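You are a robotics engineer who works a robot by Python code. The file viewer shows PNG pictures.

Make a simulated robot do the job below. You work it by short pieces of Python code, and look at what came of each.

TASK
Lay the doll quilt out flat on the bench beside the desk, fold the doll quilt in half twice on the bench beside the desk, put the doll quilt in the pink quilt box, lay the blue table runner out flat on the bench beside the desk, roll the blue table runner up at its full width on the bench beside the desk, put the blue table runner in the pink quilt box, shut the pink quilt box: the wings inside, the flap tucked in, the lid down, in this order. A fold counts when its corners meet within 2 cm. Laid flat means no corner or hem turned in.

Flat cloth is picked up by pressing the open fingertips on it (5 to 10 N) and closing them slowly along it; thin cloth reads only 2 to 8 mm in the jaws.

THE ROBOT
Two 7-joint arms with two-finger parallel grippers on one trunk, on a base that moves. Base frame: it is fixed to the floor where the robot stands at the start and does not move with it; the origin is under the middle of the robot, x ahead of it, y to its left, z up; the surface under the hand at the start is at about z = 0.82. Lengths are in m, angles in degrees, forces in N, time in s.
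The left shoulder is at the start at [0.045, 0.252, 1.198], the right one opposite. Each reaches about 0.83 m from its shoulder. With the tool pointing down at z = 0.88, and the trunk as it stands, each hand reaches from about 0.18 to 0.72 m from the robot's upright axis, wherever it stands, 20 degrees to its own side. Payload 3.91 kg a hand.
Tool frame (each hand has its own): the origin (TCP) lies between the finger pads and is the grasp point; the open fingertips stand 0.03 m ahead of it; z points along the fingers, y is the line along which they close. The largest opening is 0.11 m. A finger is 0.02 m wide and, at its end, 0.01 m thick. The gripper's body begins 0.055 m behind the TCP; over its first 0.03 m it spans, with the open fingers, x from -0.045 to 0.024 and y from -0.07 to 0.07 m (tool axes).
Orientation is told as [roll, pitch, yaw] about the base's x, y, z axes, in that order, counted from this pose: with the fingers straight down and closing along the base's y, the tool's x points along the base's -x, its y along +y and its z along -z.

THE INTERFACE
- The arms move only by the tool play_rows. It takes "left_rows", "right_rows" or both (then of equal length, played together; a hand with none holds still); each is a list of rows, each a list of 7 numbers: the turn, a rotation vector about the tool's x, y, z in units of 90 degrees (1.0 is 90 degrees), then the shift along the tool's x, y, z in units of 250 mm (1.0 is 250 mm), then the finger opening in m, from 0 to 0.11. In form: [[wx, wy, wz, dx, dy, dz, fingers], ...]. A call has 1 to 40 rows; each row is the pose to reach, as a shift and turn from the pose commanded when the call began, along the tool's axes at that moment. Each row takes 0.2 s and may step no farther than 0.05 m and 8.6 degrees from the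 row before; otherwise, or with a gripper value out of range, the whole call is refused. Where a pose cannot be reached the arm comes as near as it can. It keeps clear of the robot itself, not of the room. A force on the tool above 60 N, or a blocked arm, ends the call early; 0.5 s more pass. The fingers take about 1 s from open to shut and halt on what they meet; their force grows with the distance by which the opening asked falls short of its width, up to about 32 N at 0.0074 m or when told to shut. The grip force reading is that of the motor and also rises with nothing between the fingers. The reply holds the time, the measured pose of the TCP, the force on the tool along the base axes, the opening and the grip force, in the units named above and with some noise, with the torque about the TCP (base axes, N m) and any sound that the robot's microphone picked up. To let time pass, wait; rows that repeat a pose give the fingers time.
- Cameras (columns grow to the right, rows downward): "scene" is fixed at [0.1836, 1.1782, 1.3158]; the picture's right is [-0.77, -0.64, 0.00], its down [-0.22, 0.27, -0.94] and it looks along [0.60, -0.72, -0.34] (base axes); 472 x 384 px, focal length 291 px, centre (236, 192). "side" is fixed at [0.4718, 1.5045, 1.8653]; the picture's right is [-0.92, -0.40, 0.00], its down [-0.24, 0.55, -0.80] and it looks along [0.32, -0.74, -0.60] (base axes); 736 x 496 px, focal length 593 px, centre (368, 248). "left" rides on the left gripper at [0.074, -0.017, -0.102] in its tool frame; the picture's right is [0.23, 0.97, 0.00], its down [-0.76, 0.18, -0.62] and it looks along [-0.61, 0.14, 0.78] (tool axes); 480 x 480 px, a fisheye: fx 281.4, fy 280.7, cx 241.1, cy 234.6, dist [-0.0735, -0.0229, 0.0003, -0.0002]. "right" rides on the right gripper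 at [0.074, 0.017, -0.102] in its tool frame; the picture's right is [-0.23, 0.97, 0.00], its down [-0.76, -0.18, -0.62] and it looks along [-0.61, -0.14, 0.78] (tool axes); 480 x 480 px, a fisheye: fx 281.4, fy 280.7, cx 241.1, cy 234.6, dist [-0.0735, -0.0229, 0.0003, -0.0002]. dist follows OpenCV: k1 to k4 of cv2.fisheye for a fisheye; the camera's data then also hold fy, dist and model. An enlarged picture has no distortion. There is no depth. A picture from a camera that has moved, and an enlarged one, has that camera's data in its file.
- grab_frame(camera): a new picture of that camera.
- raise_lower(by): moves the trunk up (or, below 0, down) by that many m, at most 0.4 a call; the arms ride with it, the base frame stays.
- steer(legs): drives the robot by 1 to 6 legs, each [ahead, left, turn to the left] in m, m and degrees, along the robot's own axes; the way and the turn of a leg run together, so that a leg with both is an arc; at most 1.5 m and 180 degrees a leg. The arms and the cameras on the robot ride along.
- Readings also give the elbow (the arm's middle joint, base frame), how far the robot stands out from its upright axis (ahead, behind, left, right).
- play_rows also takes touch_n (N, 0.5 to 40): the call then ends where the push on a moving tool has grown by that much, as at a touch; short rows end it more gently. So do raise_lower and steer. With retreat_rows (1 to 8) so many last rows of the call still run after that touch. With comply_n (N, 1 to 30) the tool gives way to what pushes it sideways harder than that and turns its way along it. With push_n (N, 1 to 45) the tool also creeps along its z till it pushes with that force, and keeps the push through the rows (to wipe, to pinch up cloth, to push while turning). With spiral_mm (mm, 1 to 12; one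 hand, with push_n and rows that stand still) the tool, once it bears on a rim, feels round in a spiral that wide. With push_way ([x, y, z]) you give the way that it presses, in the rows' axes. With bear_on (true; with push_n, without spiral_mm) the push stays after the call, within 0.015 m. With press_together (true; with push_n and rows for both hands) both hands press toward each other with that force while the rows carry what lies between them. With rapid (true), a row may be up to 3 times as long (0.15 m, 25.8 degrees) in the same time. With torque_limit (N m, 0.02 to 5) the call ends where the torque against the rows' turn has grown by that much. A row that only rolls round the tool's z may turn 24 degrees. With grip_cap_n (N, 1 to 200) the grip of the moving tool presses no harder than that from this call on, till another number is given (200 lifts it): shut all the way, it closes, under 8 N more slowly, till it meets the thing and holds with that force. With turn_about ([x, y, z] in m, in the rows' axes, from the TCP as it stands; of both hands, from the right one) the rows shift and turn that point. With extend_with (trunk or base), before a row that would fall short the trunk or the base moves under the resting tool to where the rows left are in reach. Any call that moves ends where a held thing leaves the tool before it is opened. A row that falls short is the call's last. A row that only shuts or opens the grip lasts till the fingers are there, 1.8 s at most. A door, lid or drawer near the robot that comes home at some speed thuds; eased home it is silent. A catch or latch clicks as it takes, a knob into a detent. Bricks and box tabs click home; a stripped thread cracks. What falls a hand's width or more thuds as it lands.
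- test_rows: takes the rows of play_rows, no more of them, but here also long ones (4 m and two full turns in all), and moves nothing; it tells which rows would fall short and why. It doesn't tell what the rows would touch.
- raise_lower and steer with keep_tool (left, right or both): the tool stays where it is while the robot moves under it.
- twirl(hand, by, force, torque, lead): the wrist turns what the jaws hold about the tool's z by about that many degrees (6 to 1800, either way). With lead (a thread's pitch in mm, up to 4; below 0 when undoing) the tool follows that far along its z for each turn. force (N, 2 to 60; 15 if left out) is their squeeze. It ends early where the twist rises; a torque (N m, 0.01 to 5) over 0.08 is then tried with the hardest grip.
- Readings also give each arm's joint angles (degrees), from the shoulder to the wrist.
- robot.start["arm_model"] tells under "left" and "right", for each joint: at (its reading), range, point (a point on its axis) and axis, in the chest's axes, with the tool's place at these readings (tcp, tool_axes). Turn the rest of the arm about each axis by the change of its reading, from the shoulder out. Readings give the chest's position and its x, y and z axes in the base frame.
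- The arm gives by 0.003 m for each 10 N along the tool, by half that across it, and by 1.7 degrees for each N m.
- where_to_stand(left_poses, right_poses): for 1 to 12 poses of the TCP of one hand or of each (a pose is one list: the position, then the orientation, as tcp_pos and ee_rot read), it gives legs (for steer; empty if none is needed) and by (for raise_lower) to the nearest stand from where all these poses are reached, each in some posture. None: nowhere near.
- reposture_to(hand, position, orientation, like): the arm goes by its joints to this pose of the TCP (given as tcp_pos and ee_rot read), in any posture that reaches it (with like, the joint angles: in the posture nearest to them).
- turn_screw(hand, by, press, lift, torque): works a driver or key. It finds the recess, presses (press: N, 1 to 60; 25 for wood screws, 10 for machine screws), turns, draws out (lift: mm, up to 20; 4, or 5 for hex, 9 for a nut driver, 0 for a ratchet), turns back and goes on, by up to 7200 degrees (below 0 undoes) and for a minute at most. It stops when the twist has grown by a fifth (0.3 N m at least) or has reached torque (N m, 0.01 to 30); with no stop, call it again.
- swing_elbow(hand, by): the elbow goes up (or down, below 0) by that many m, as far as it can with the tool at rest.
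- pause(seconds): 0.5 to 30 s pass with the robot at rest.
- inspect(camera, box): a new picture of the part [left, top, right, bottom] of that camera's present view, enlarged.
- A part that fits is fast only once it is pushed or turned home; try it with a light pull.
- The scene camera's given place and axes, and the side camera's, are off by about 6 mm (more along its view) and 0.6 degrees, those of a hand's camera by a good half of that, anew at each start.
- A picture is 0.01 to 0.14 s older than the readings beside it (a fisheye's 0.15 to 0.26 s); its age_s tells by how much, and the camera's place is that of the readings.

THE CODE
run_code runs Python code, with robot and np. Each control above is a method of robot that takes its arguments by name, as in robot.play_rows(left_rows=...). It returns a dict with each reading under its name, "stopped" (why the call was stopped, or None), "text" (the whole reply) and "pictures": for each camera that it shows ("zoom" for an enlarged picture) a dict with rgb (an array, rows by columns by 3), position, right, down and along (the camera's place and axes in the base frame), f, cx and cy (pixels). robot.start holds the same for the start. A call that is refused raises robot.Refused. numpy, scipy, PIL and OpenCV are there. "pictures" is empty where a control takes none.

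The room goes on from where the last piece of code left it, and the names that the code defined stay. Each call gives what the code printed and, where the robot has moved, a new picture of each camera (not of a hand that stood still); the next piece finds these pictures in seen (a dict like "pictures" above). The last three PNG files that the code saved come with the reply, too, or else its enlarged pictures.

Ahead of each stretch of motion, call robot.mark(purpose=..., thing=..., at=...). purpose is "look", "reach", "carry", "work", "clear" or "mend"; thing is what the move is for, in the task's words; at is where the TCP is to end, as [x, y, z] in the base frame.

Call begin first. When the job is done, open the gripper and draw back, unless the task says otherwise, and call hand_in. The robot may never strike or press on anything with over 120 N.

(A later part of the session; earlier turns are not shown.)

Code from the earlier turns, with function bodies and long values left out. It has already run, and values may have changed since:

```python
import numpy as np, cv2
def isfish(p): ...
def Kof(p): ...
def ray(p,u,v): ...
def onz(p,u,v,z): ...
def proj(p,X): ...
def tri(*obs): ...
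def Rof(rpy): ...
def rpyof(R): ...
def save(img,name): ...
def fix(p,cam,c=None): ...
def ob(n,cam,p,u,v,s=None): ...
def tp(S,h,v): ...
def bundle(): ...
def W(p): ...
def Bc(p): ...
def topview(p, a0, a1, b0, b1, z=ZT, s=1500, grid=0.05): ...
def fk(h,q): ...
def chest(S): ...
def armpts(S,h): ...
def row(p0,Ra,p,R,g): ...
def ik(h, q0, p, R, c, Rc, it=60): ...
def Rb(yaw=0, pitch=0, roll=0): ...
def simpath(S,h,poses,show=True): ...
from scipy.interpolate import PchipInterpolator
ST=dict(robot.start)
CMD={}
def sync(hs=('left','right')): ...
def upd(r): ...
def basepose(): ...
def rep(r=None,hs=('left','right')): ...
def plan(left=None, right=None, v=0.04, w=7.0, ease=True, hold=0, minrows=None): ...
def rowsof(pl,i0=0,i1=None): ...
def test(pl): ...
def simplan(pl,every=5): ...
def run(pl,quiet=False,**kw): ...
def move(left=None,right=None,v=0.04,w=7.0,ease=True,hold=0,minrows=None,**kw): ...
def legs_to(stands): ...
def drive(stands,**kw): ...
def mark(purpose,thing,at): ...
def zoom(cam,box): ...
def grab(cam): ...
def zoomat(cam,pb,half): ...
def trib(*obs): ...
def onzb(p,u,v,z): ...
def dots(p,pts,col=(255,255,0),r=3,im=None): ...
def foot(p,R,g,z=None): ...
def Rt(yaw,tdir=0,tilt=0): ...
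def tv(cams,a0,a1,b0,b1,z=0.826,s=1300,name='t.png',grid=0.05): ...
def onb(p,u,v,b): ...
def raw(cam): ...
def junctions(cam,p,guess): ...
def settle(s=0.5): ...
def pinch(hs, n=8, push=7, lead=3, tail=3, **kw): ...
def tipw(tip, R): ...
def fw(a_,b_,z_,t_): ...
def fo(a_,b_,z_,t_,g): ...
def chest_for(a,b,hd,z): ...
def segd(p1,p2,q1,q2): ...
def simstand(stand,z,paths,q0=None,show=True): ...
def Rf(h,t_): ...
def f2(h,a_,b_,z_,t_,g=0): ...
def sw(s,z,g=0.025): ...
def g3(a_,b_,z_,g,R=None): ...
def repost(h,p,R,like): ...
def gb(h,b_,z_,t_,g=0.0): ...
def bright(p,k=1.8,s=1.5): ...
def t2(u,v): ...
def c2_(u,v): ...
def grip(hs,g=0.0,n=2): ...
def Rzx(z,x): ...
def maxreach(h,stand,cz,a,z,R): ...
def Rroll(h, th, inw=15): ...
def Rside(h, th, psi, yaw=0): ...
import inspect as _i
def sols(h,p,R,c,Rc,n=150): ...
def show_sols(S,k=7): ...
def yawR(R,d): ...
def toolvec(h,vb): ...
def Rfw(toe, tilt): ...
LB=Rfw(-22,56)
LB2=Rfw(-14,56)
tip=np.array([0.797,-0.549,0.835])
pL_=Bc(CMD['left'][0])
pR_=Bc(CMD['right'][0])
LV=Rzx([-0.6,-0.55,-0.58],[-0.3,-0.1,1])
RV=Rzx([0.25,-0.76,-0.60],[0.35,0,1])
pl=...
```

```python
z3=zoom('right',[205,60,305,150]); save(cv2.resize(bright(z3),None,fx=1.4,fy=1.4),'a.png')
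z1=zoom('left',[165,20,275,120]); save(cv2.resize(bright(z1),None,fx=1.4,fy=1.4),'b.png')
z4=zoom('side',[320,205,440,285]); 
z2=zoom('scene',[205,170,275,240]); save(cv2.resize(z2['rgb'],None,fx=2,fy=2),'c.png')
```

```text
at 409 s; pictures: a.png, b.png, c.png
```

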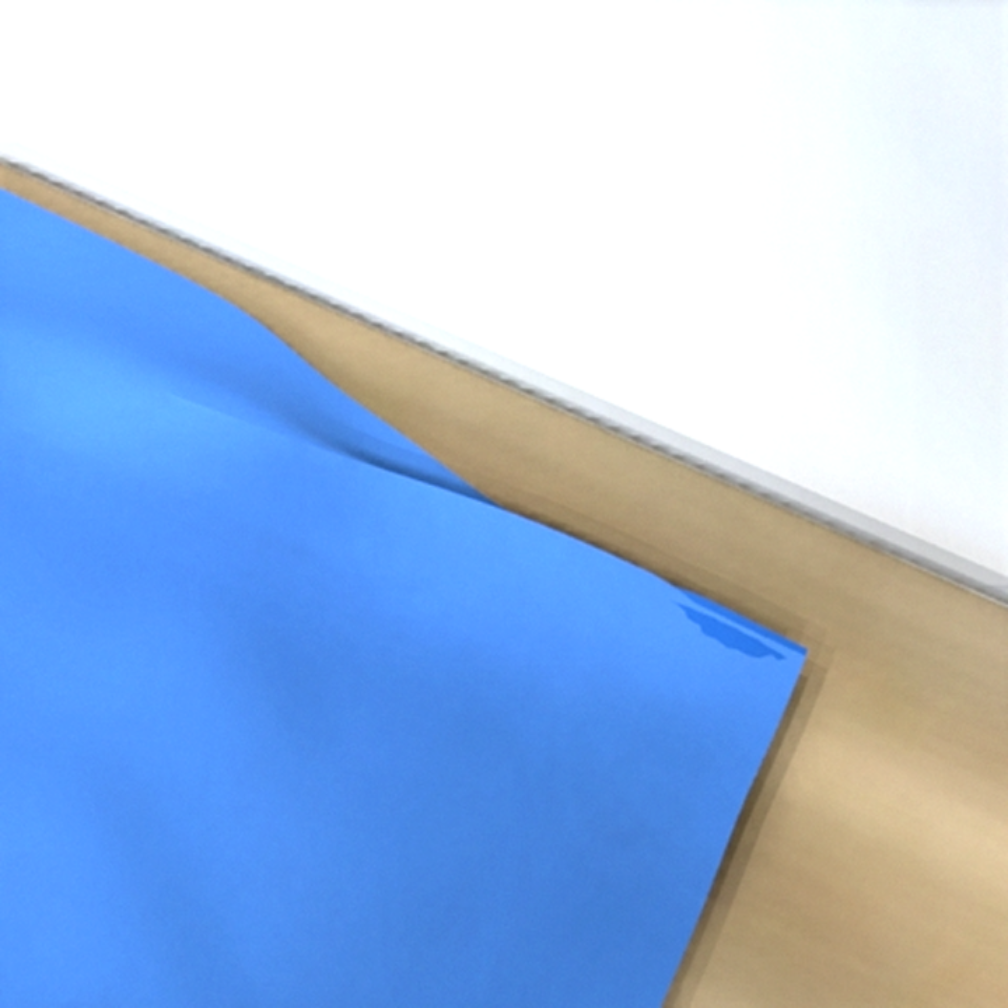

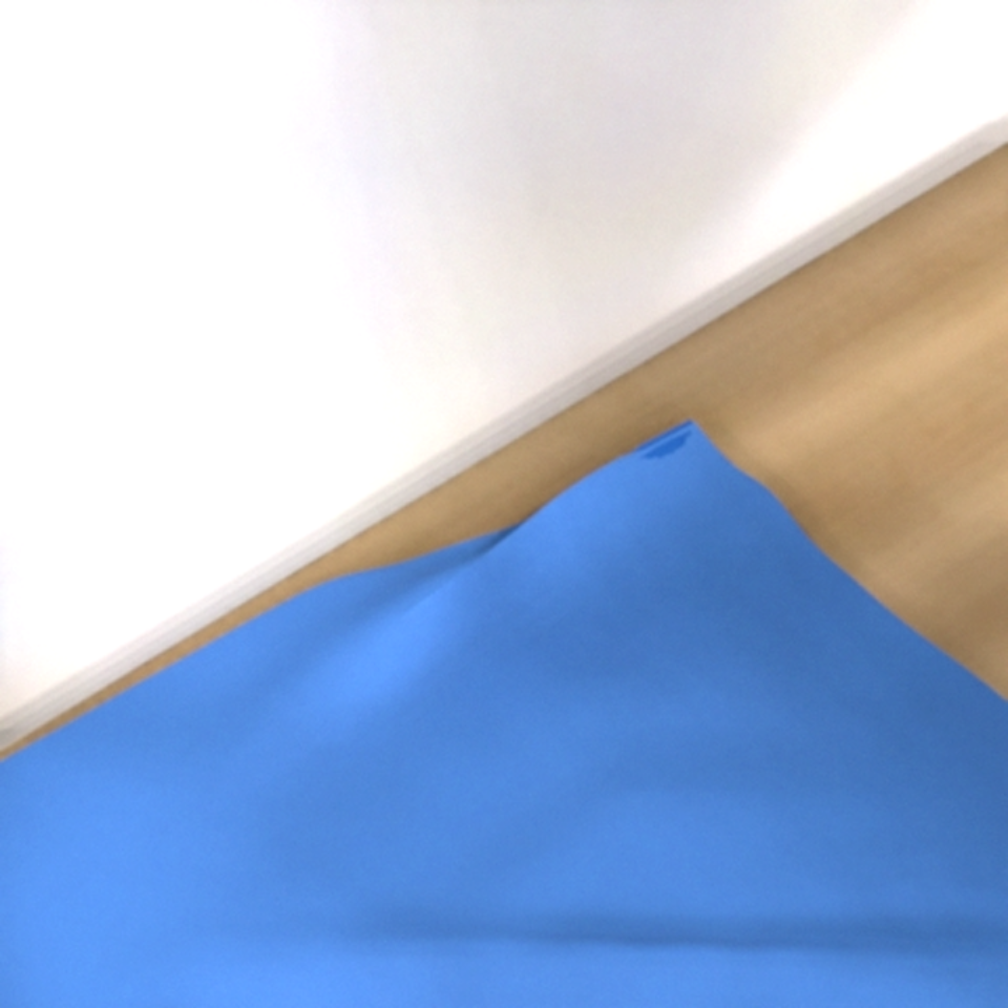

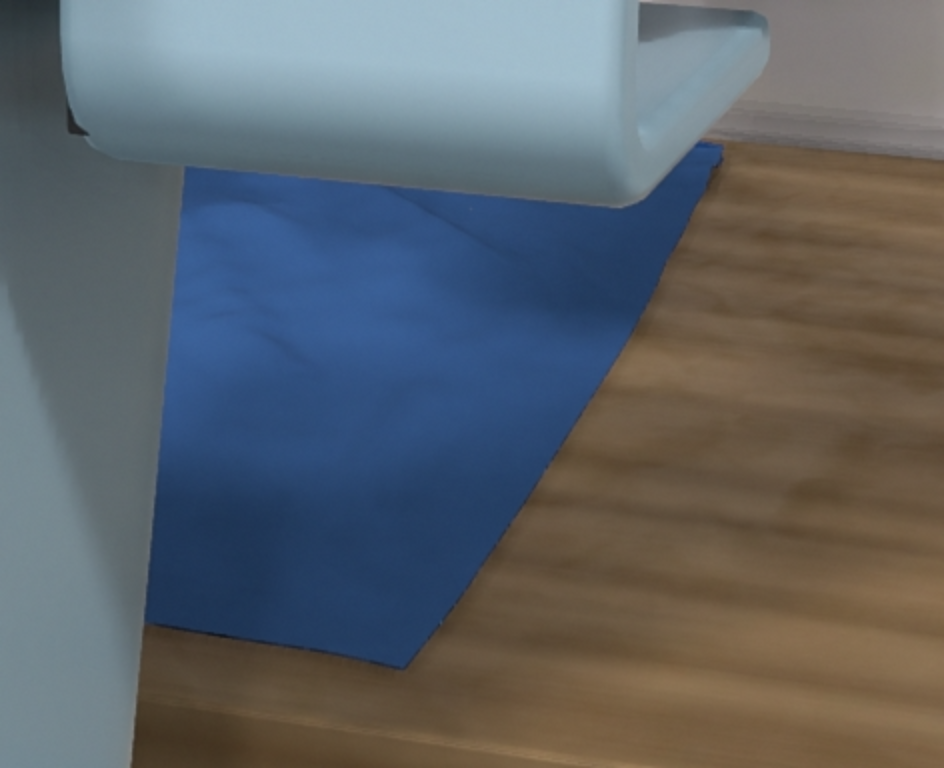

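```python
z2=zoom('scene',[245,172,275,197]); save(cv2.resize(z2['rgb'][60:260,120:360],None,fx=4,fy=4,interpolation=cv2.INTER_CUBIC),'c.png'); print(z2['f'])
z3=zoom('right',[265,95,305,135]); save(cv2.resize(z3['rgb'][120:360,120:360],None,fx=4,fy=4,interpolation=cv2.INTER_CUBIC),'a.png')
z3=zoom('right',[205,60,305,150]); z1=zoom('left',[165,20,275,120])
print('corner',trib((z3,806/2.1,652/2.1),(z1,692/2.1,421/2.1)))
print('patch L',trib((z3,676/2.1,603/2.1),(z1,641/2.1,458/2.1)))
print('hem kink',trib((z3,250/2.1,313/2.1),(z1,335/2.1,578/2.1)))
print('hem under',onzb(z3,497/2.1,506/2.1,0.823),onzb(z1,520/2.1,525/2.1,0.823))
print('back edge',onzb(z3,500/2.1,388/2.1,0.82),onzb(z1,500/2.1,440/2.1,0.82))
```

```text
4467.5
corner (array([ 0.6075, -0.5657,  0.8294]), array([1.3, 1.3]))
patch L (array([ 0.6297, -0.5621,  0.8318]), array([1.3, 1.3]))
hem kink (array([ 0.7137, -0.5847,  0.827 ]), array([0.9, 0.9]))
hem under [ 0.6637 -0.5718  0.823 ] [ 0.6614 -0.5747  0.823 ]
back edge [ 0.6727 -0.5969  0.82  ] [ 0.6428 -0.6034  0.82  ]
at 409 s; pictures: c.png, a.png
```

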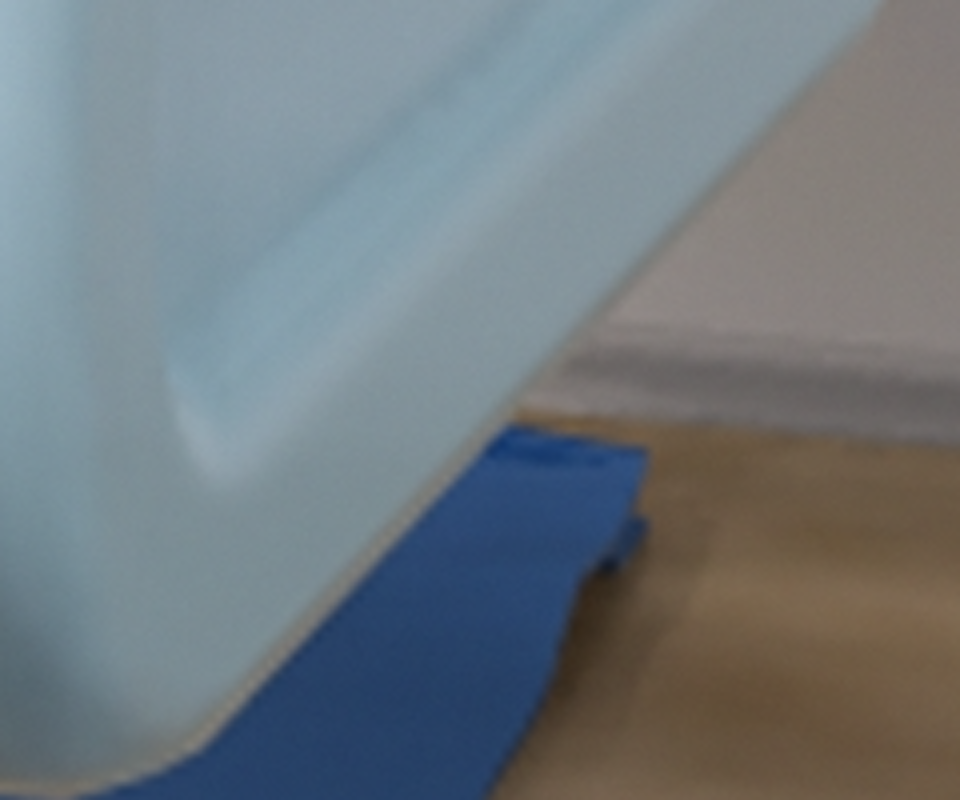

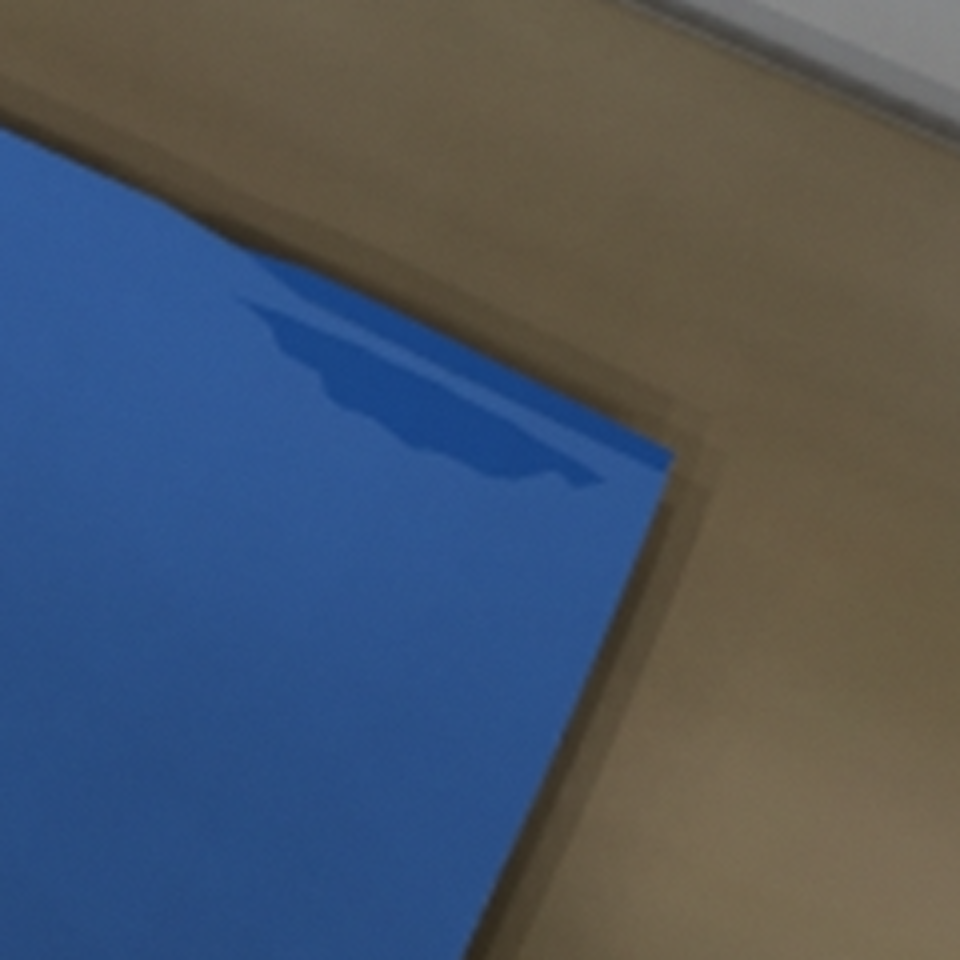

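```python
def pose6(p,R): return [float(x) for x in W(p)]+[float(x) for x in rpyof(R)]
for toe0,toe1,tilt in ((0,18,52),(5,22,55),(-10,8,55)):
    Ra,Rb_=Rfw(toe0,tilt),Rfw(toe1,tilt)
    ps=[pose6(tipw((0.692,-0.580,0.830),Ra),Ra),pose6(tipw((0.692,-0.588,0.830),Rb_),Rb_)]
    print(toe0,'R',robot.where_to_stand(right_poses=ps)['text'][:300])
for toe0,toe1,tilt in ((-20,-2,52),(-25,-8,55)):
    Ra,Rb_=Rfw(toe0,tilt),Rfw(toe1,tilt)
    ps=[pose6(tipw((0.692,-0.580,0.830),Ra),Ra),pose6(tipw((0.692,-0.588,0.830),Rb_),Rb_)]
    print(toe0,'L',robot.where_to_stand(left_poses=ps)['text'][:300])
print(ST['trunk travel left (down, up)'])
```

```text
0 R legs: [[0.0, 0.0, 30.0]]
by: -0.2
5 R legs: [[0.0, 0.0, 30.0]]
by: -0.2
-10 R legs: [[0.0, 0.0, 30.0]]
by: -0.2
-20 L legs: [[0.0, -0.075, 0.0], [0.0, 0.0, -30.0]]
by: -0.2
-25 L legs: [[0.0, 0.0, -30.0]]
by: -0.3
[-0.456, 0.058]
at 409 s; pictures: scene, side
```

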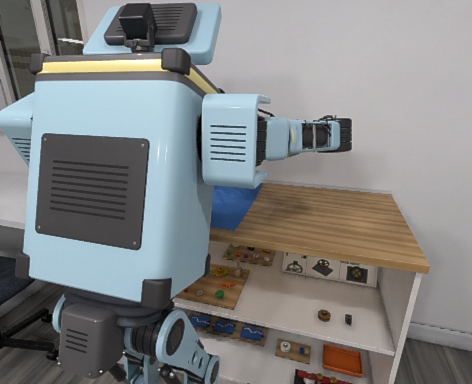

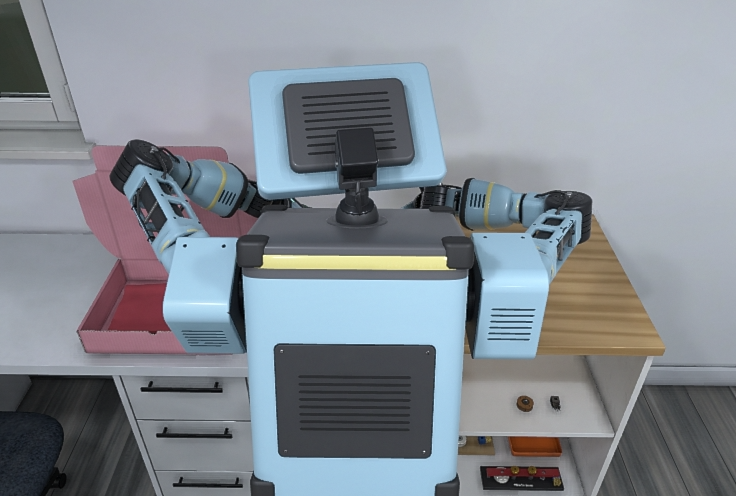

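```python
pL=grab('left'); pR=grab('right'); z2=zoom('scene',[205,170,275,240])
print('near R',onzb(pL,464,260,0.823),onzb(z2,404/2,668/2,0.823),'near L',onzb(pR,7,363,0.823))
LN=Rzx([-0.5,-0.35,-0.8],[-0.4,-0.7,0.6]); RN=Rzx([0.5,-0.35,-0.8],[0.4,-0.7,0.6])
tl=np.array([0.832,-0.068,0.836]); tr=np.array([0.625,-0.068,0.836])
pl=plan(left=[(tipw(tl+[0.005,-0.03,0.05],LN),LN,0),(tipw(tl,LN),LN,0)],right=[(tipw(tr+[-0.005,-0.03,0.05],RN),RN,0),(tipw(tr,RN),RN,0)],v=[0.04,0.018])
mark('mend','blue table runner (slide toward the front)',tipw(tl+[0,0.033,0],LN))
if test(pl):
    simplan(pl,20); r=run(pl,quiet=True); rep(r)
    pl=plan(left=[(tipw(tl,LN),LN,0),(tipw(tl+[0,0.033,0],LN),LN,0)],right=[(tipw(tr,RN),RN,0),(tipw(tr+[0,0.033,0],RN),RN,0)],v=0.009,minrows=[5,1])
    print(toolvec('left',(0,0,-1)),toolvec('right',(0,0,-1)))
    w_=np.array(toolvec('left',(0,0,-1))); w_[1]=0
    if test(pl): r=run(pl,push_n=4,push_way=[float(x) for x in w_])
```

```text
near R [ 0.6015 -0.0434  0.823 ] [ 0.6017 -0.0361  0.823 ] near L [ 0.8523 -0.046   0.823 ]
12 rows: every row is in reach
 sim left 11 [ 0.847 -0.058  0.86 ] q [ 113   39 -139  134   10  -40  -78] err 0.000 0.0 elb [ 1.19 -0.03  1.19]
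 sim right 11 [ 0.61  -0.058  0.86 ] q [  84   57 -105  135   28  -45 -117] err 0.000 0.0 elb [0.23 0.06 1.1 ]
  >> left joints allow a turn about the tool's z of [100.0, -360.0]
  >> right joints allow a turn about the tool's z of [360.0, -100.0]
  >> stops so far 1
t 411.4 base [  0.74    0.288 -89.658] chest [0.7923, 0.811, 1.2058] out [0.389, 0.28, 0.546, 0.586]
  left p [ 0.8463 -0.0571  0.862 ] z [-0.5  -0.35 -0.8 ] y [-0.76  0.61  0.21] F [ 0.1 -0.4  0.9] w 0.0001 gf 23.0 elb [ 1.21 -0.01  1.16] q [ 105   45 -128  135   18  -43  -93]
  right p [ 0.6101 -0.0565  0.8609] z [ 0.5  -0.35 -0.79] y [-0.76 -0.61 -0.21] F [0.4 0.2 0.6] w 0.0 gf 25.2 elb [0.23 0.06 1.1 ] q [  84   58 -104  136   28  -45 -118]
[-0.569846647504288, -0.20778843301787775, 0.7950463919999253] [-0.5698466475042878, 0.20778843301787775, 0.7950463919999253]
11 rows: every row is in reach
  >> left joints allow a turn about the tool's z of [100.0, -360.0]
  >> right joints allow a turn about the tool's z of [360.0, -100.0]
  >> stops so far 1
t 414.0 base [  0.74    0.288 -89.658] chest [0.7923, 0.8111, 1.2058] out [0.362, 0.28, 0.55, 0.589]
  left p [ 0.8455 -0.0217  0.8521] z [-0.5  -0.35 -0.8 ] y [-0.76  0.61  0.21] F [ 0.2 -0.7  2.9] w 0.0001 gf 23.1 elb [ 1.21 -0.    1.14] q [ 100   46 -128  138   11  -48  -91]
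  right p [ 0.6122 -0.0226  0.8521] z [ 0.5  -0.35 -0.79] y [-0.76 -0.61 -0.21] F [ 0.2 -0.3  2.8] w 0.0 gf 25.3 elb [0.22 0.07 1.09] q [  78   58 -104  139   20  -48 -114]
   (11 rows, wall 6s)
at 414 s; pictures: scene, right, left, side, 546_zoom.png
```

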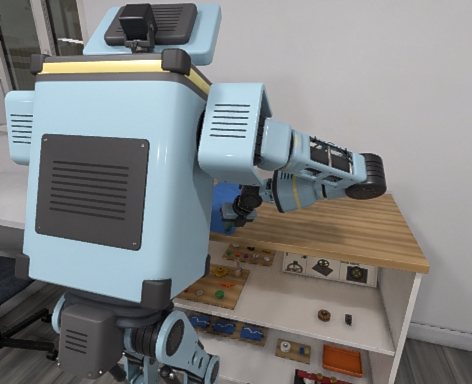

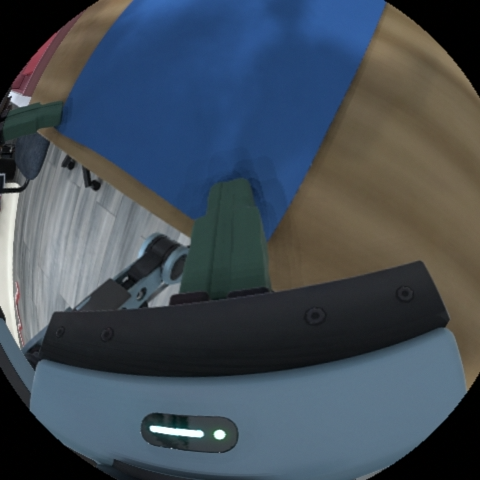

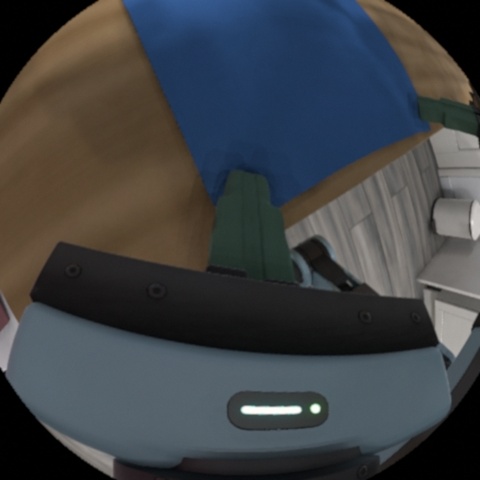

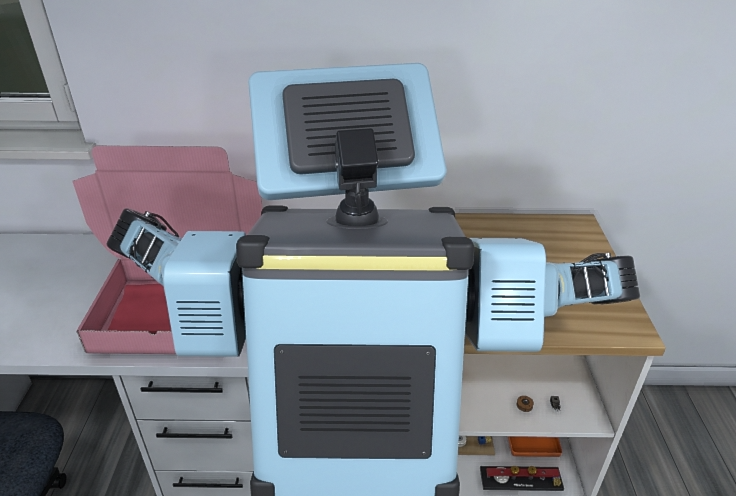

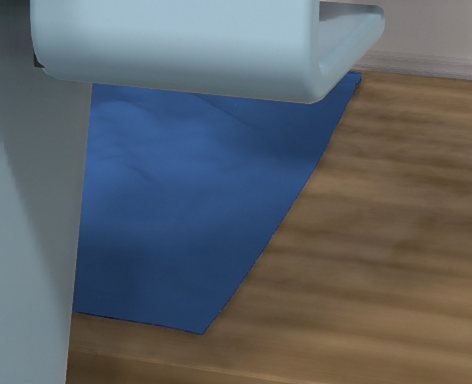

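```python
pL_=Bc(CMD['left'][0]); pR_=Bc(CMD['right'][0])
RC=Rfw(0,50); LC=Rfw(-30,50)
mark('mend','blue table runner (pleat at the far right corner)',tipw((0.69,-0.545,0.85),RC))
pl=plan(left=[(pL_+[0,-0.003,0.03],None,0),((0.86,-0.36,0.92),LC,0)],right=[(pR_+[0,-0.003,0.03],None,0),((0.675,-0.43,0.90),RC,0)],v=[0.02,0.042])
if test(pl):
    r=run(pl,quiet=True)
    r=robot.raise_lower(by=-0.16,keep_tool='both'); upd(r); sync(); rep(r)
    z3=zoomat('right',(0.66,-0.535,0.825),0.06); save(cv2.resize(bright(z3),None,fx=1.4,fy=1.4),'a.png')
    z1=zoomat('left',(0.66,-0.535,0.825),0.07); save(cv2.resize(bright(z1),None,fx=1.4,fy=1.4),'b.png')
```

```text
18 rows: every row is in reach
  >> stops so far 1
t 421.0 base [  0.74    0.288 -89.658] chest [0.8088, 0.7753, 1.0475] out [0.745, 0.316, 0.488, 0.399]
  left p [ 0.8612 -0.3612  0.9194] z [-0.38 -0.66 -0.65] y [-0.87  0.5   0.  ] F [-0.3  0.3 -0.4] w 0.0001 gf 23.1 elb [ 1.15 -0.06  1.17] q [ 154   32 -130  103   61  -26 -114]
  right p [ 0.6743 -0.4295  0.9002] z [ 0.   -0.77 -0.64] y [-1.   -0.01  0.  ] F [-0.8  0.7  0.7] w 0.0 gf 24.9 elb [ 0.41 -0.12  0.99] q [ 114   18  -79   82   35  -74 -114]
at 421 s; pictures: scene, right, left, side, a.png, b.png
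```

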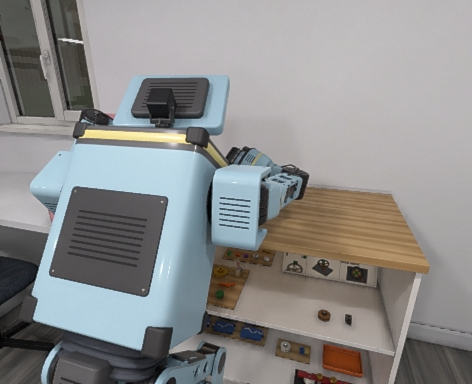

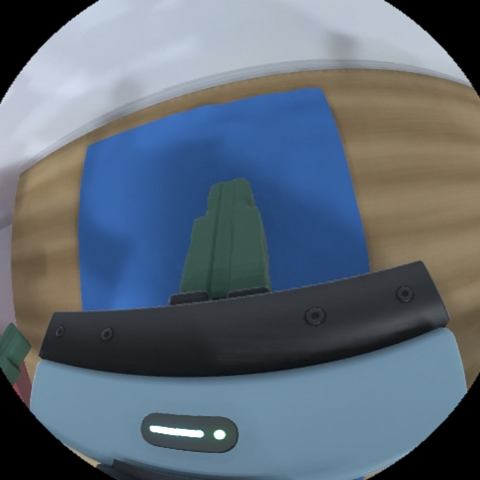

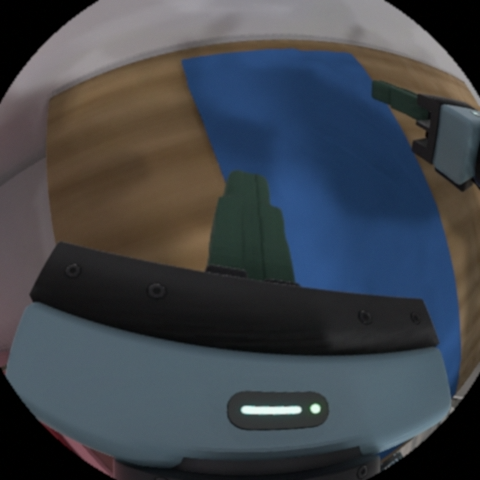

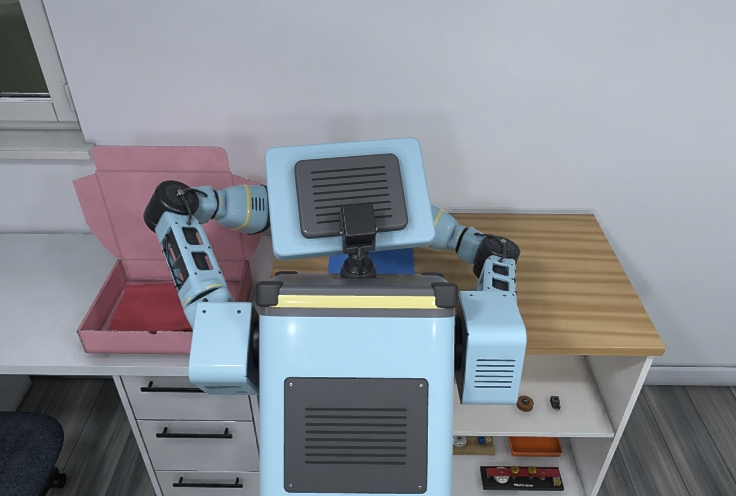

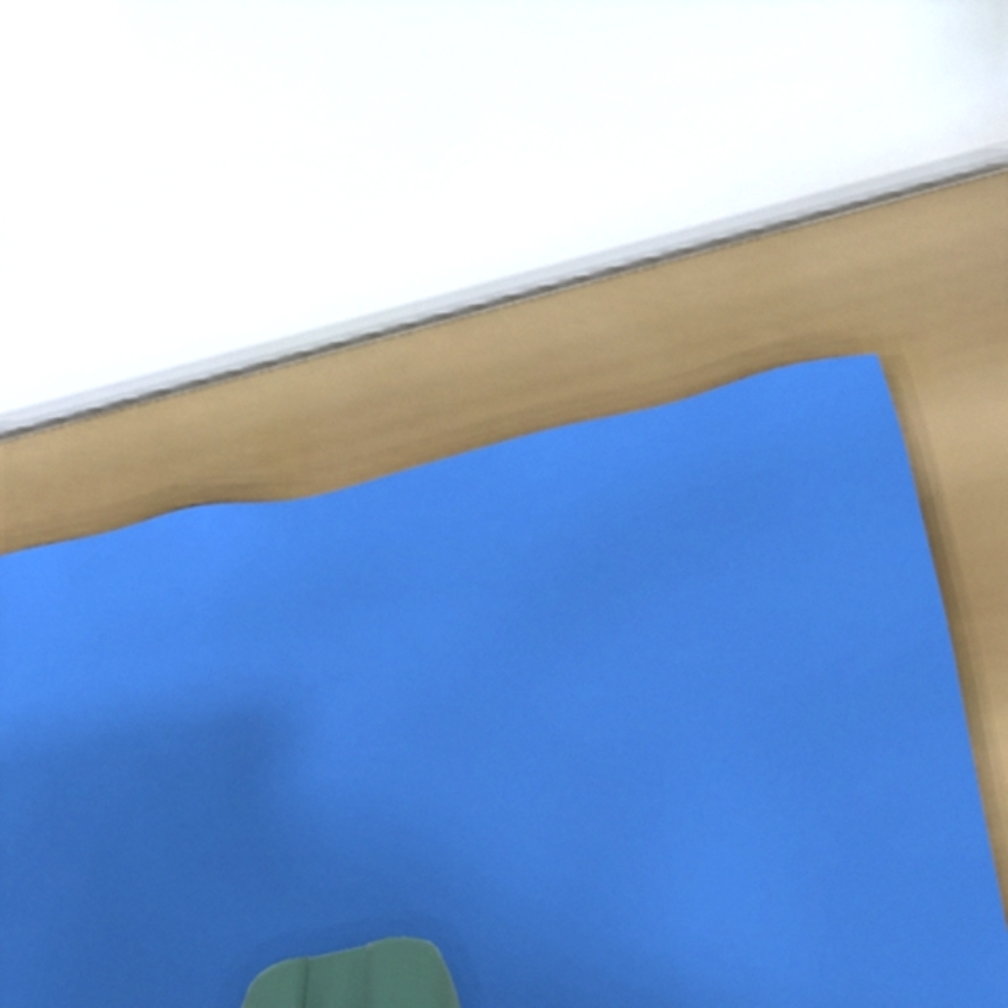

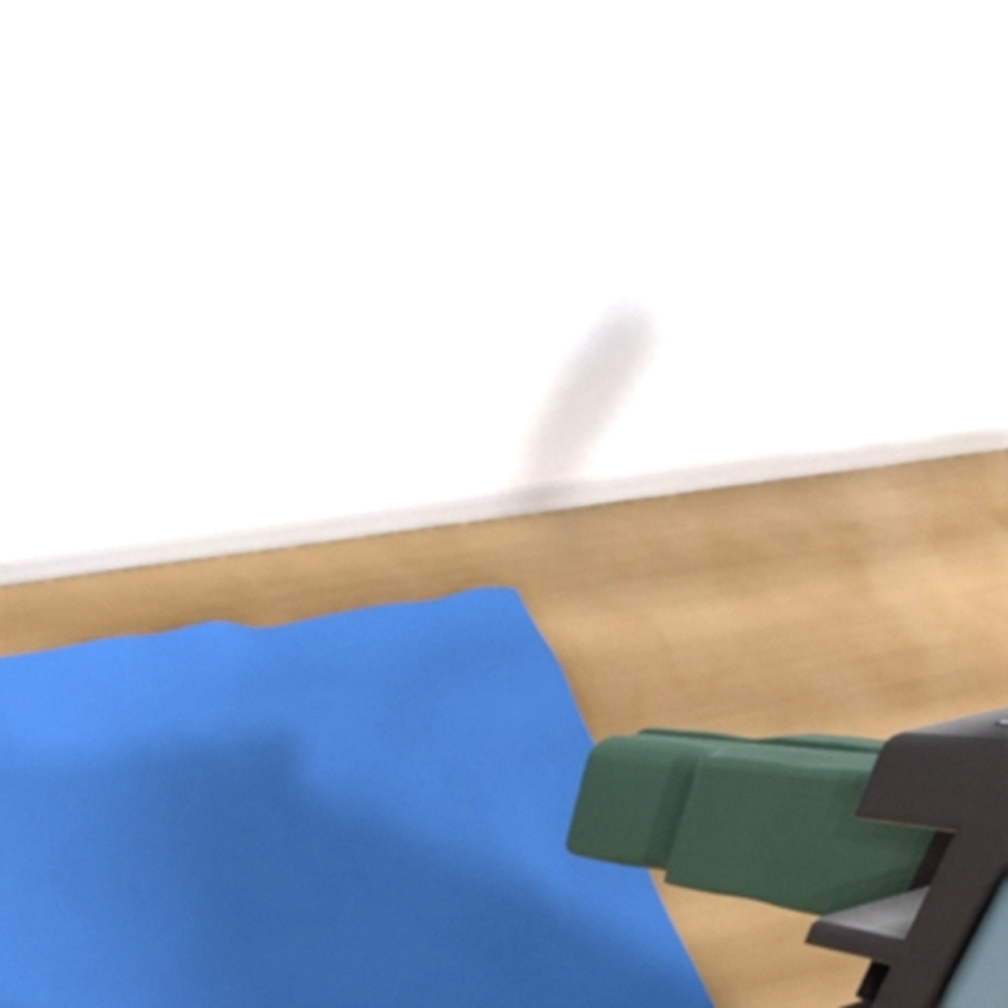

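```python
pL=grab('left'); pR=grab('right')
print('far R',trib((z3,877/2.1,355/2.1),(z1,515/2.1,590/2.1)),onzb(z3,877/2.1,355/2.1,0.824))
print('far L',trib((pR,88,146),(pL,183,59)),onzb(pR,88,146,0.824),onzb(pL,183,59,0.824))
print('near R',onzb(pL,459,398,0.824))
tv(['left','right'],0.55,0.92,-0.62,0.05,z=0.824,s=1300,name='a.png')
```

```text
far R (array([ 0.5942, -0.5635,  0.8241]), array([0.4, 0.4])) [ 0.5942 -0.5631  0.824 ]
far L (array([ 0.8377, -0.5675,  0.8268]), array([0.6, 0.6])) [ 0.8398 -0.5691  0.824 ] [ 0.8369 -0.5713  0.824 ]
near R [0.58   0.0381 0.824 ]
at 421 s; pictures: a.png
```

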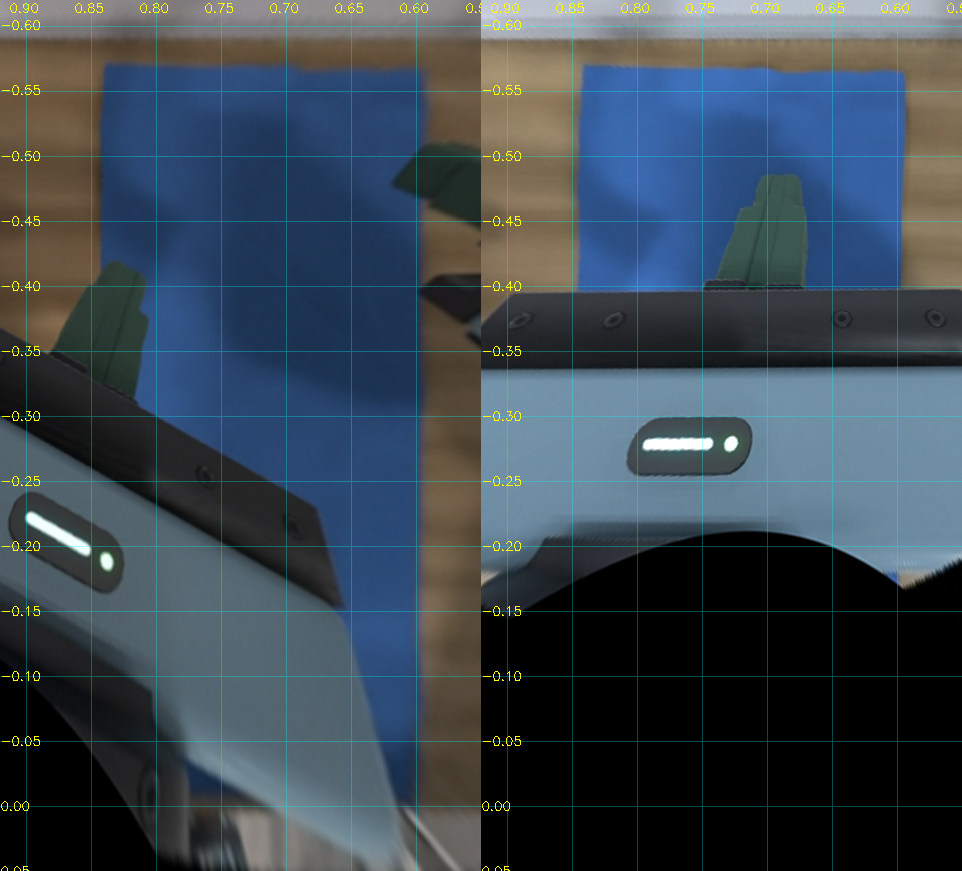

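```python
AC=0.726
def passposes(b0,b1,turn,psi0=30,psi1=28,psim=5,zh=0.935,dx=0.085,z0=0.833,z1=0.847,bm=None,th0=0,step=7.5):
    # tip path of one winding pass: list of (b,z,psi,theta)
    bm=min(b0,b1)-0.04 if bm is None else bm
    K=np.array([[0,b0,z0,psi0,th0],[1,b0-0.012,z0+0.035,psi0-6,th0+10],[2,(b0+bm)/2-0.008,zh-0.025,psim+8,th0+45],[3,bm,zh,psim,th0+100],[4,bm,zh,psim,th0+turn-110],[5,(bm+b1)/2,zh-0.025,psim+9,th0+turn-50],[6,b1-0.004,z1+0.02,psi1-5,th0+turn-14],[7,b1,z1,psi1,th0+turn]])
    d=np.maximum(np.hypot(np.diff(K[:,4]),np.diff(K[:,3]))/step,np.hypot(np.diff(K[:,1]),np.diff(K[:,2]))/0.014); T=np.r_[0,np.cumsum(d)]
    N=int(np.ceil(T[-1]))+1; X=PchipInterpolator(T,K[:,1:])(np.linspace(0,T[-1],N+1)[1:])
    out={}
    for h,s in (('left',1),('right',-1)):
        out[h]=[]
        for b,z,psi,th in X:
            R=Rside(h,th,psi); out[h].append((W(tipw((AC+s*dx,b,z),R)),R,0.0))
    return out,X
def simrows(pl,stand,cz,q0,every=6):
    c,Rc=chest_for(*stand,cz)
    for h in pl:
        q=np.array(q0[h],float); worst=0
        for i,(p,R,g) in enumerate(pl[h]):
            q,e,er,pts=ik(h,q,p,R,c,Rc)
            if i%every==0 or i==len(pl[h])-1: print(' ',h,i,Bc(p).round(3),q.round(0).astype(int),'err %.3f %.1f'%(e,er),'elb',Bc(pts[3]).round(2))
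for cz in (1.205,1.245):
    c,Rc=chest_for(0.74,0.288,-89.66,cz)
    print('chest',cz)
    for nm,b,z,psi in (('start',-0.04,0.833,30),('end',-0.06,0.847,28),('end far',-0.12,0.847,28)):
        R=Rside('right',0,psi); print(' ',nm); S=sols('right',tipw((AC-0.085,b,z),R),R,c,Rc,70); show_sols([x for x in S if x[0][2]<-60],5)
```

```text
chest 1.205
  start
    [ 111   47 -147  118   44   18 -170] [0.26 0.   1.18]
    [ 101   54 -132  118    2   14 -133] [0.23 0.04 1.15]
    [  83   60 -108  118  -45   18  -90] [0.21 0.08 1.1 ]
    [ 65  61 -87 118 -63  26 -76] [0.21 0.11 1.07]
    [ 45  59 -62 118 -76  36 -68] [0.22 0.15 1.03]
    [ 111   47 -147  118 -135  -18   10] [0.26 0.   1.18]
    [ 105   52 -137  118 -163  -14   34] [0.24 0.02 1.16]
    [  96   57 -125  118  164  -14   64] [0.22 0.05 1.13]
    [ 69  61 -92 118 120 -24 102] [0.21 0.1  1.08]
    [ 46  59 -64 118 105 -36 112] [0.22 0.14 1.03]
  end
    [ 113   46 -146  115   39   22 -162] [ 0.26 -0.    1.19]
    [ 102   54 -130  115    2   18 -130] [0.23 0.03 1.15]
    [  90   59 -115  115  -27   19 -104] [0.22 0.06 1.12]
    [  81   60 -103  115  -42   23  -92] [0.22 0.08 1.1 ]
    [ 48  58 -63 115 -69  37 -72] [0.22 0.13 1.03]
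    [ 113   46 -147  115 -140  -22   17] [ 0.26 -0.    1.19]
    [ 110   49 -142  115 -151  -20   26] [0.25 0.01 1.18]
    [  95   57 -121  115  164  -18   66] [0.22 0.05 1.13]
    [  82   60 -104  115  139  -22   87] [0.22 0.08 1.1 ]
    [ 50  59 -65 115 112 -36 108] [0.22 0.13 1.04]
  end far
    [ 115   40 -147  104   36   30 -153] [ 0.29 -0.03  1.2 ]
    [ 109   45 -137  104   18   26 -138] [ 0.27 -0.01  1.17]
    [  93   53 -113  104  -21   26 -106] [0.24 0.03 1.12]
    [ 76  55 -91 104 -45  32 -88] [0.23 0.06 1.08]
    [ 55  52 -63 104 -65  44 -75] [0.24 0.1  1.02]
    [ 115   40 -147  104 -144  -30   27] [ 0.29 -0.03  1.2 ]
    [ 110   45 -138  104 -160  -26   40] [ 0.27 -0.01  1.18]
    [ 108   46 -136  104 -164  -26   43] [ 0.27 -0.    1.17]
    [  89   54 -108  104  153  -27   79] [0.24 0.04 1.11]
    [ 61  54 -72 104 121 -39 102] [0.24 0.09 1.04]
chest 1.245
  start
    [  99   41 -147  107   46   24 -171] [0.29 0.01 1.2 ]
    [  83   52 -122  107   -7   18 -126] [0.24 0.06 1.15]
    [  73   55 -109  107  -31   21 -105] [0.23 0.08 1.13]
    [ 62  56 -95 107 -48  25 -92] [0.23 0.11 1.1 ]
    [ 42  54 -69 107 -67  35 -79] [0.23 0.15 1.06]
    [  99   41 -147  107 -134  -24    9] [0.29 0.01 1.2 ]
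    [  92   47 -135  107 -158  -19   29] [0.26 0.03 1.18]
    [  80   53 -118  107  164  -19   62] [0.24 0.07 1.14]
    [  75   54 -111  107  153  -20   71] [0.24 0.08 1.13]
    [ 42  54 -69 107 112 -36 101] [0.24 0.15 1.06]
  end
    [ 101   40 -147  104   43   28 -165] [0.29 0.   1.21]
    [  93   47 -134  104   19   23 -146] [0.26 0.03 1.18]
    [  81   52 -117  104  -13   23 -119] [0.24 0.06 1.15]
    [ 61  55 -90 104 -45  29 -93] [0.23 0.11 1.1 ]
    [ 43  53 -67 104 -64  38 -81] [0.24 0.14 1.06]
    [ 100   40 -146  104 -138  -28   16] [0.29 0.   1.21]
    [  96   45 -139  104 -152  -24   27] [0.27 0.02 1.19]
    [  92   48 -132  104 -164  -23   37] [0.26 0.03 1.18]
    [ 61  55 -90 104 134 -29  87] [0.23 0.11 1.1 ]
    [ 43  53 -66 104 116 -39  99] [0.24 0.14 1.05]
  end far
    [ 101   34 -147   92   39   35 -154] [ 0.32 -0.02  1.21]
    [  98   38 -140   92   28   32 -146] [ 0.3 -0.   1.2]
    [  83   47 -115   92  -11   30 -117] [0.27 0.04 1.15]
    [ 66  49 -91  92 -39  35 -97] [0.26 0.07 1.1 ]
    [ 47  46 -64  92 -62  46 -83] [0.27 0.11 1.04]
    [ 101   34 -147   92 -141  -35   26] [ 0.32 -0.02  1.21]
    [  94   41 -133   93 -163  -31   42] [0.29 0.01 1.18]
    [  94   41 -133   93 -164  -31   42] [0.29 0.01 1.18]
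    [ 66  49 -91  92 141 -35  83] [0.26 0.07 1.1 ]
    [ 52  48 -71  92 124 -43  94] [0.26 0.1  1.06]
at 421 s; pictures: none, as the robot has not moved
```

```python
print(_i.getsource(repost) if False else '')
mark('reach','blue table runner (near hem, to roll it up)',(AC+0.11,-0.04,0.90))
r=robot.raise_lower(by=0.165); upd(r); sync(); rep(r)
c,Rc=chest(ST); LK={}
for h,s in (('left',1),('right',-1)):
    R=Rside(h,0,30); p=tipw((AC+s*0.10,-0.045,0.885),R)
    q,e,er,pts=ik(h,[108,50,-142,120,30,17,-158],W(p),R,c,Rc); LK[h]=(p,R,q); print(h,p.round(3),q.round(0),e,er,Bc(pts[3]).round(2))
for h in ('left','right'):
    p,R,q=LK[h]; r=repost(h,p,R,[float(x) for x in q])
```

```text
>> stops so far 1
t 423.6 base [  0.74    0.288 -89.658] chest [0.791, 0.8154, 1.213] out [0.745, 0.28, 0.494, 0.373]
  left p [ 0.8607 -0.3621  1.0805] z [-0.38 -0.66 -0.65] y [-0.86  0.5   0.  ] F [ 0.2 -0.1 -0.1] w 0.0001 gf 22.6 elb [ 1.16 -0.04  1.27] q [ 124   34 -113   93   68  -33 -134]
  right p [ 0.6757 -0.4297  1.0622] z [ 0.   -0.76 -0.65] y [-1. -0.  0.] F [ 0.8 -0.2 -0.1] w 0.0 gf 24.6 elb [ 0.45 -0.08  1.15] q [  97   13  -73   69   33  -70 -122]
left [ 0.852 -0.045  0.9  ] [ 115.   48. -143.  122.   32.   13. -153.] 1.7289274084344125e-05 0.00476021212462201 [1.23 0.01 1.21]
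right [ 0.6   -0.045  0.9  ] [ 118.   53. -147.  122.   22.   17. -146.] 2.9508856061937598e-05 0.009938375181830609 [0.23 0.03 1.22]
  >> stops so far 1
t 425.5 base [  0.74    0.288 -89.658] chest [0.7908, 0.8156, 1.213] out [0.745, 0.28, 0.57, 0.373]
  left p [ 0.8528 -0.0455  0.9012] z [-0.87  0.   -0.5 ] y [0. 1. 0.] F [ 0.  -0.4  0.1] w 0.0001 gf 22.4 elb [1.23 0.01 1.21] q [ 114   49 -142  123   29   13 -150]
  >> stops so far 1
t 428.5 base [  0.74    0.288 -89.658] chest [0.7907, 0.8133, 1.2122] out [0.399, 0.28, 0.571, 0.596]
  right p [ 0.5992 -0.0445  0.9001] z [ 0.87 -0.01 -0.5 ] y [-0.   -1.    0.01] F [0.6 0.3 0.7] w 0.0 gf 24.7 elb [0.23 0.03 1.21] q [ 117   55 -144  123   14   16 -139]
at 429 s; pictures: scene, right, left, side
```

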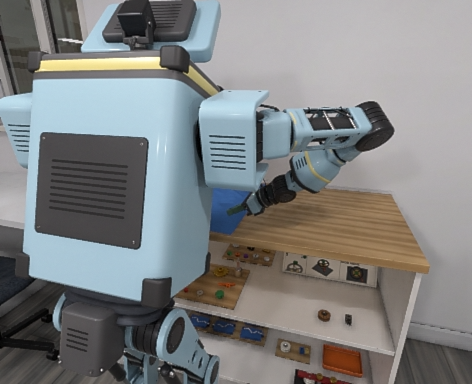

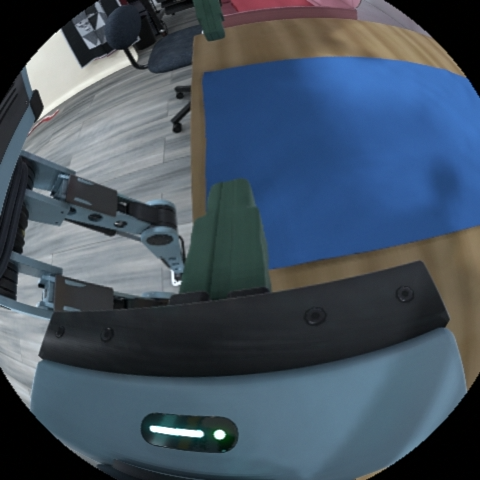

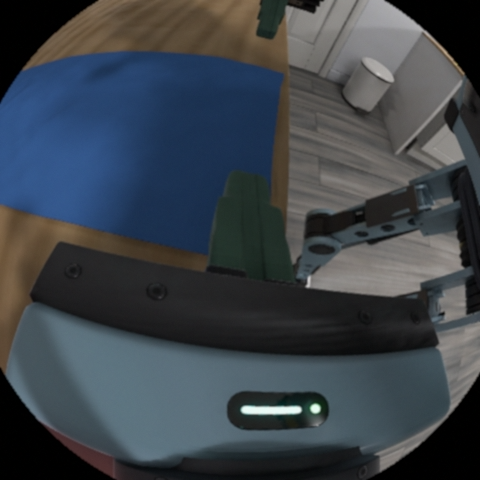

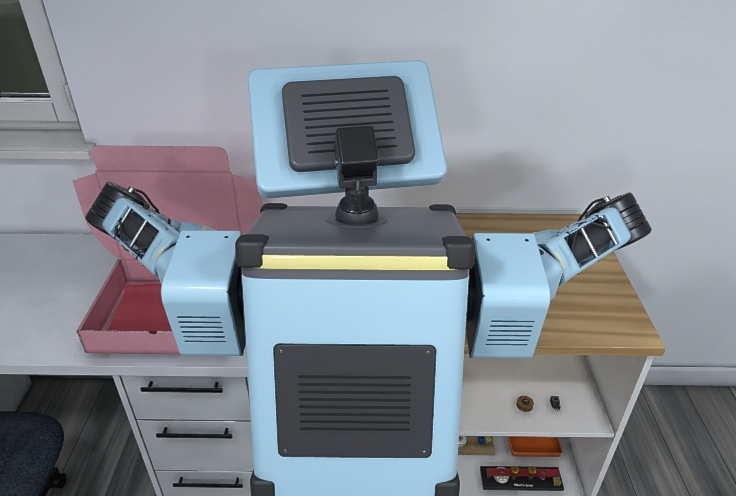

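```python
tv(['left','right'],0.56,0.90,-0.2,0.04,z=0.823,s=1700,name='a.png')
pL=grab('left'); pR=grab('right')
print('near L',onzb(pR,204,72,0.823),'near R',onzb(pL,283,73,0.823),'hem',onzb(pR,205,190,0.823),onzb(pL,272,190,0.823),'edges',onzb(pR,275,267,0.823),onzb(pL,203,252,0.823))
def testlong(pl,pre=None):
    q={h:(pre[h] if pre else [])+(x[::-1][::2])[::-1] for h,x in pl.items()}
    t=robot.test_rows(**rowsof(q))['text']; print(len(q['left']),'rows:',t[:600]); return t.startswith('every')
for turn in (345,335,325):
    pp,X=passposes(-0.05,-0.07,turn,psi1=32,z1=0.846)
    pre={h:[(W(tipw((AC+s*0.085,-0.045,0.833),Rside(h,0,30))),Rside(h,0,30),0.04)] for h,s in (('left',1),('right',-1))}
    print(turn,len(X)); ok=testlong(pp,pre)
    if ok: break
simrows({'right':pp['right']},(0.74,0.288,-89.66),1.2125,{'right':ST['right_joint angles']})
```

```text
near L [ 0.8566 -0.0141  0.823 ] near R [ 0.6032 -0.0108  0.823 ] hem [ 0.6746 -0.0085  0.823 ] [ 0.784  -0.0164  0.823 ] edges [ 0.5993 -0.0551  0.823 ] [ 0.8468 -0.063   0.823 ]
345 50
26 rows: left hand would fall short: row 15, 16, 17, 18, 19, 20 (row 15: joint 7 at its end (1 is at the shoulder); short by 0.0 m and 62.0 degrees; another posture of the arm reaches the last pose; with extend_with the robot looks for a place from which the rows are in reach)
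right hand would fall short: row 15, 16, 17, 18, 19, 20 (row 15: joint 7 at its end (1 is at the shoulder); short by 0.0 m and 63.0 degrees; another posture of the arm reaches the last pose; with extend_with the robot looks for a place from which the rows are in reach)
335 48
25 rows: left hand would fall short: row 15, 16, 17, 18, 19 (row 15: joint 7 at its end (1 is at the shoulder); short by 0.002 m and 60.0 degrees; another posture of the arm reaches the last pose; with extend_with the robot looks for a place from which the rows are in reach)
right hand would fall short: row 15, 16, 17, 18, 19 (row 15: joint 7 at its end (1 is at the shoulder); short by 0.0 m and 61.0 degrees; another posture of the arm reaches the last pose; with extend_with the robot looks for a place from which the rows are in reach)
325 47
25 rows: left hand would fall short: row 15, 16, 17, 18, 19, 20 (row 15: joint 7 at its end (1 is at the shoulder); short by 0.0 m and 68.0 degrees; another posture of the arm reaches the last pose; with extend_with the robot looks for a place from which the rows are in reach)
right hand would fall short: row 15, 16, 17, 18, 19, 20 (row 15: joint 7 at its end (1 is at the shoulder); short by 0.0 m and 69.0 degrees; another posture of the arm reaches the last pose; with extend_with the robot looks for a place from which the rows are in reach)
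  right 0 [ 0.614 -0.054  0.861] [ 104   52 -136  114   17   19 -142] err 0.000 0.0 elb [0.24 0.03 1.17]
  right 6 [ 0.612 -0.085  0.913] [ 109   50 -140  110   32   36 -115] err 0.000 0.0 elb [0.25 0.02 1.19]
  right 12 [ 0.611 -0.107  0.935] [ 113   45 -147  105   44   50  -78] err 0.000 0.0 elb [ 0.27 -0.    1.2 ]
  right 18 [ 0.611 -0.11   0.938] [ 113   44 -147  104   44   52  -35] err 0.000 0.0 elb [ 0.27 -0.01  1.2 ]
  right 24 [ 0.611 -0.11   0.938] [ 113   44 -147  104   44   52    9] err 0.000 0.0 elb [ 0.27 -0.01  1.2 ]
  right 30 [ 0.611 -0.11   0.938] [ 113   44 -147  104   44   52   52] err 0.000 0.0 elb [ 0.27 -0.01  1.2 ]
  right 36 [ 0.611 -0.098  0.927] [ 114   46 -147  107   42   45   96] err 0.000 0.0 elb [0.26 0.   1.2 ]
  right 42 [ 0.613 -0.079  0.896] [ 114   46 -147  112   38   31  139] err 0.000 0.0 elb [0.26 0.   1.21]
  right 46 [ 0.616 -0.07   0.862] [ 113   44 -147  114   37   19  167] err 0.000 0.0 elb [ 0.27 -0.01  1.2 ]
at 429 s; pictures: scene, side, a.png
```

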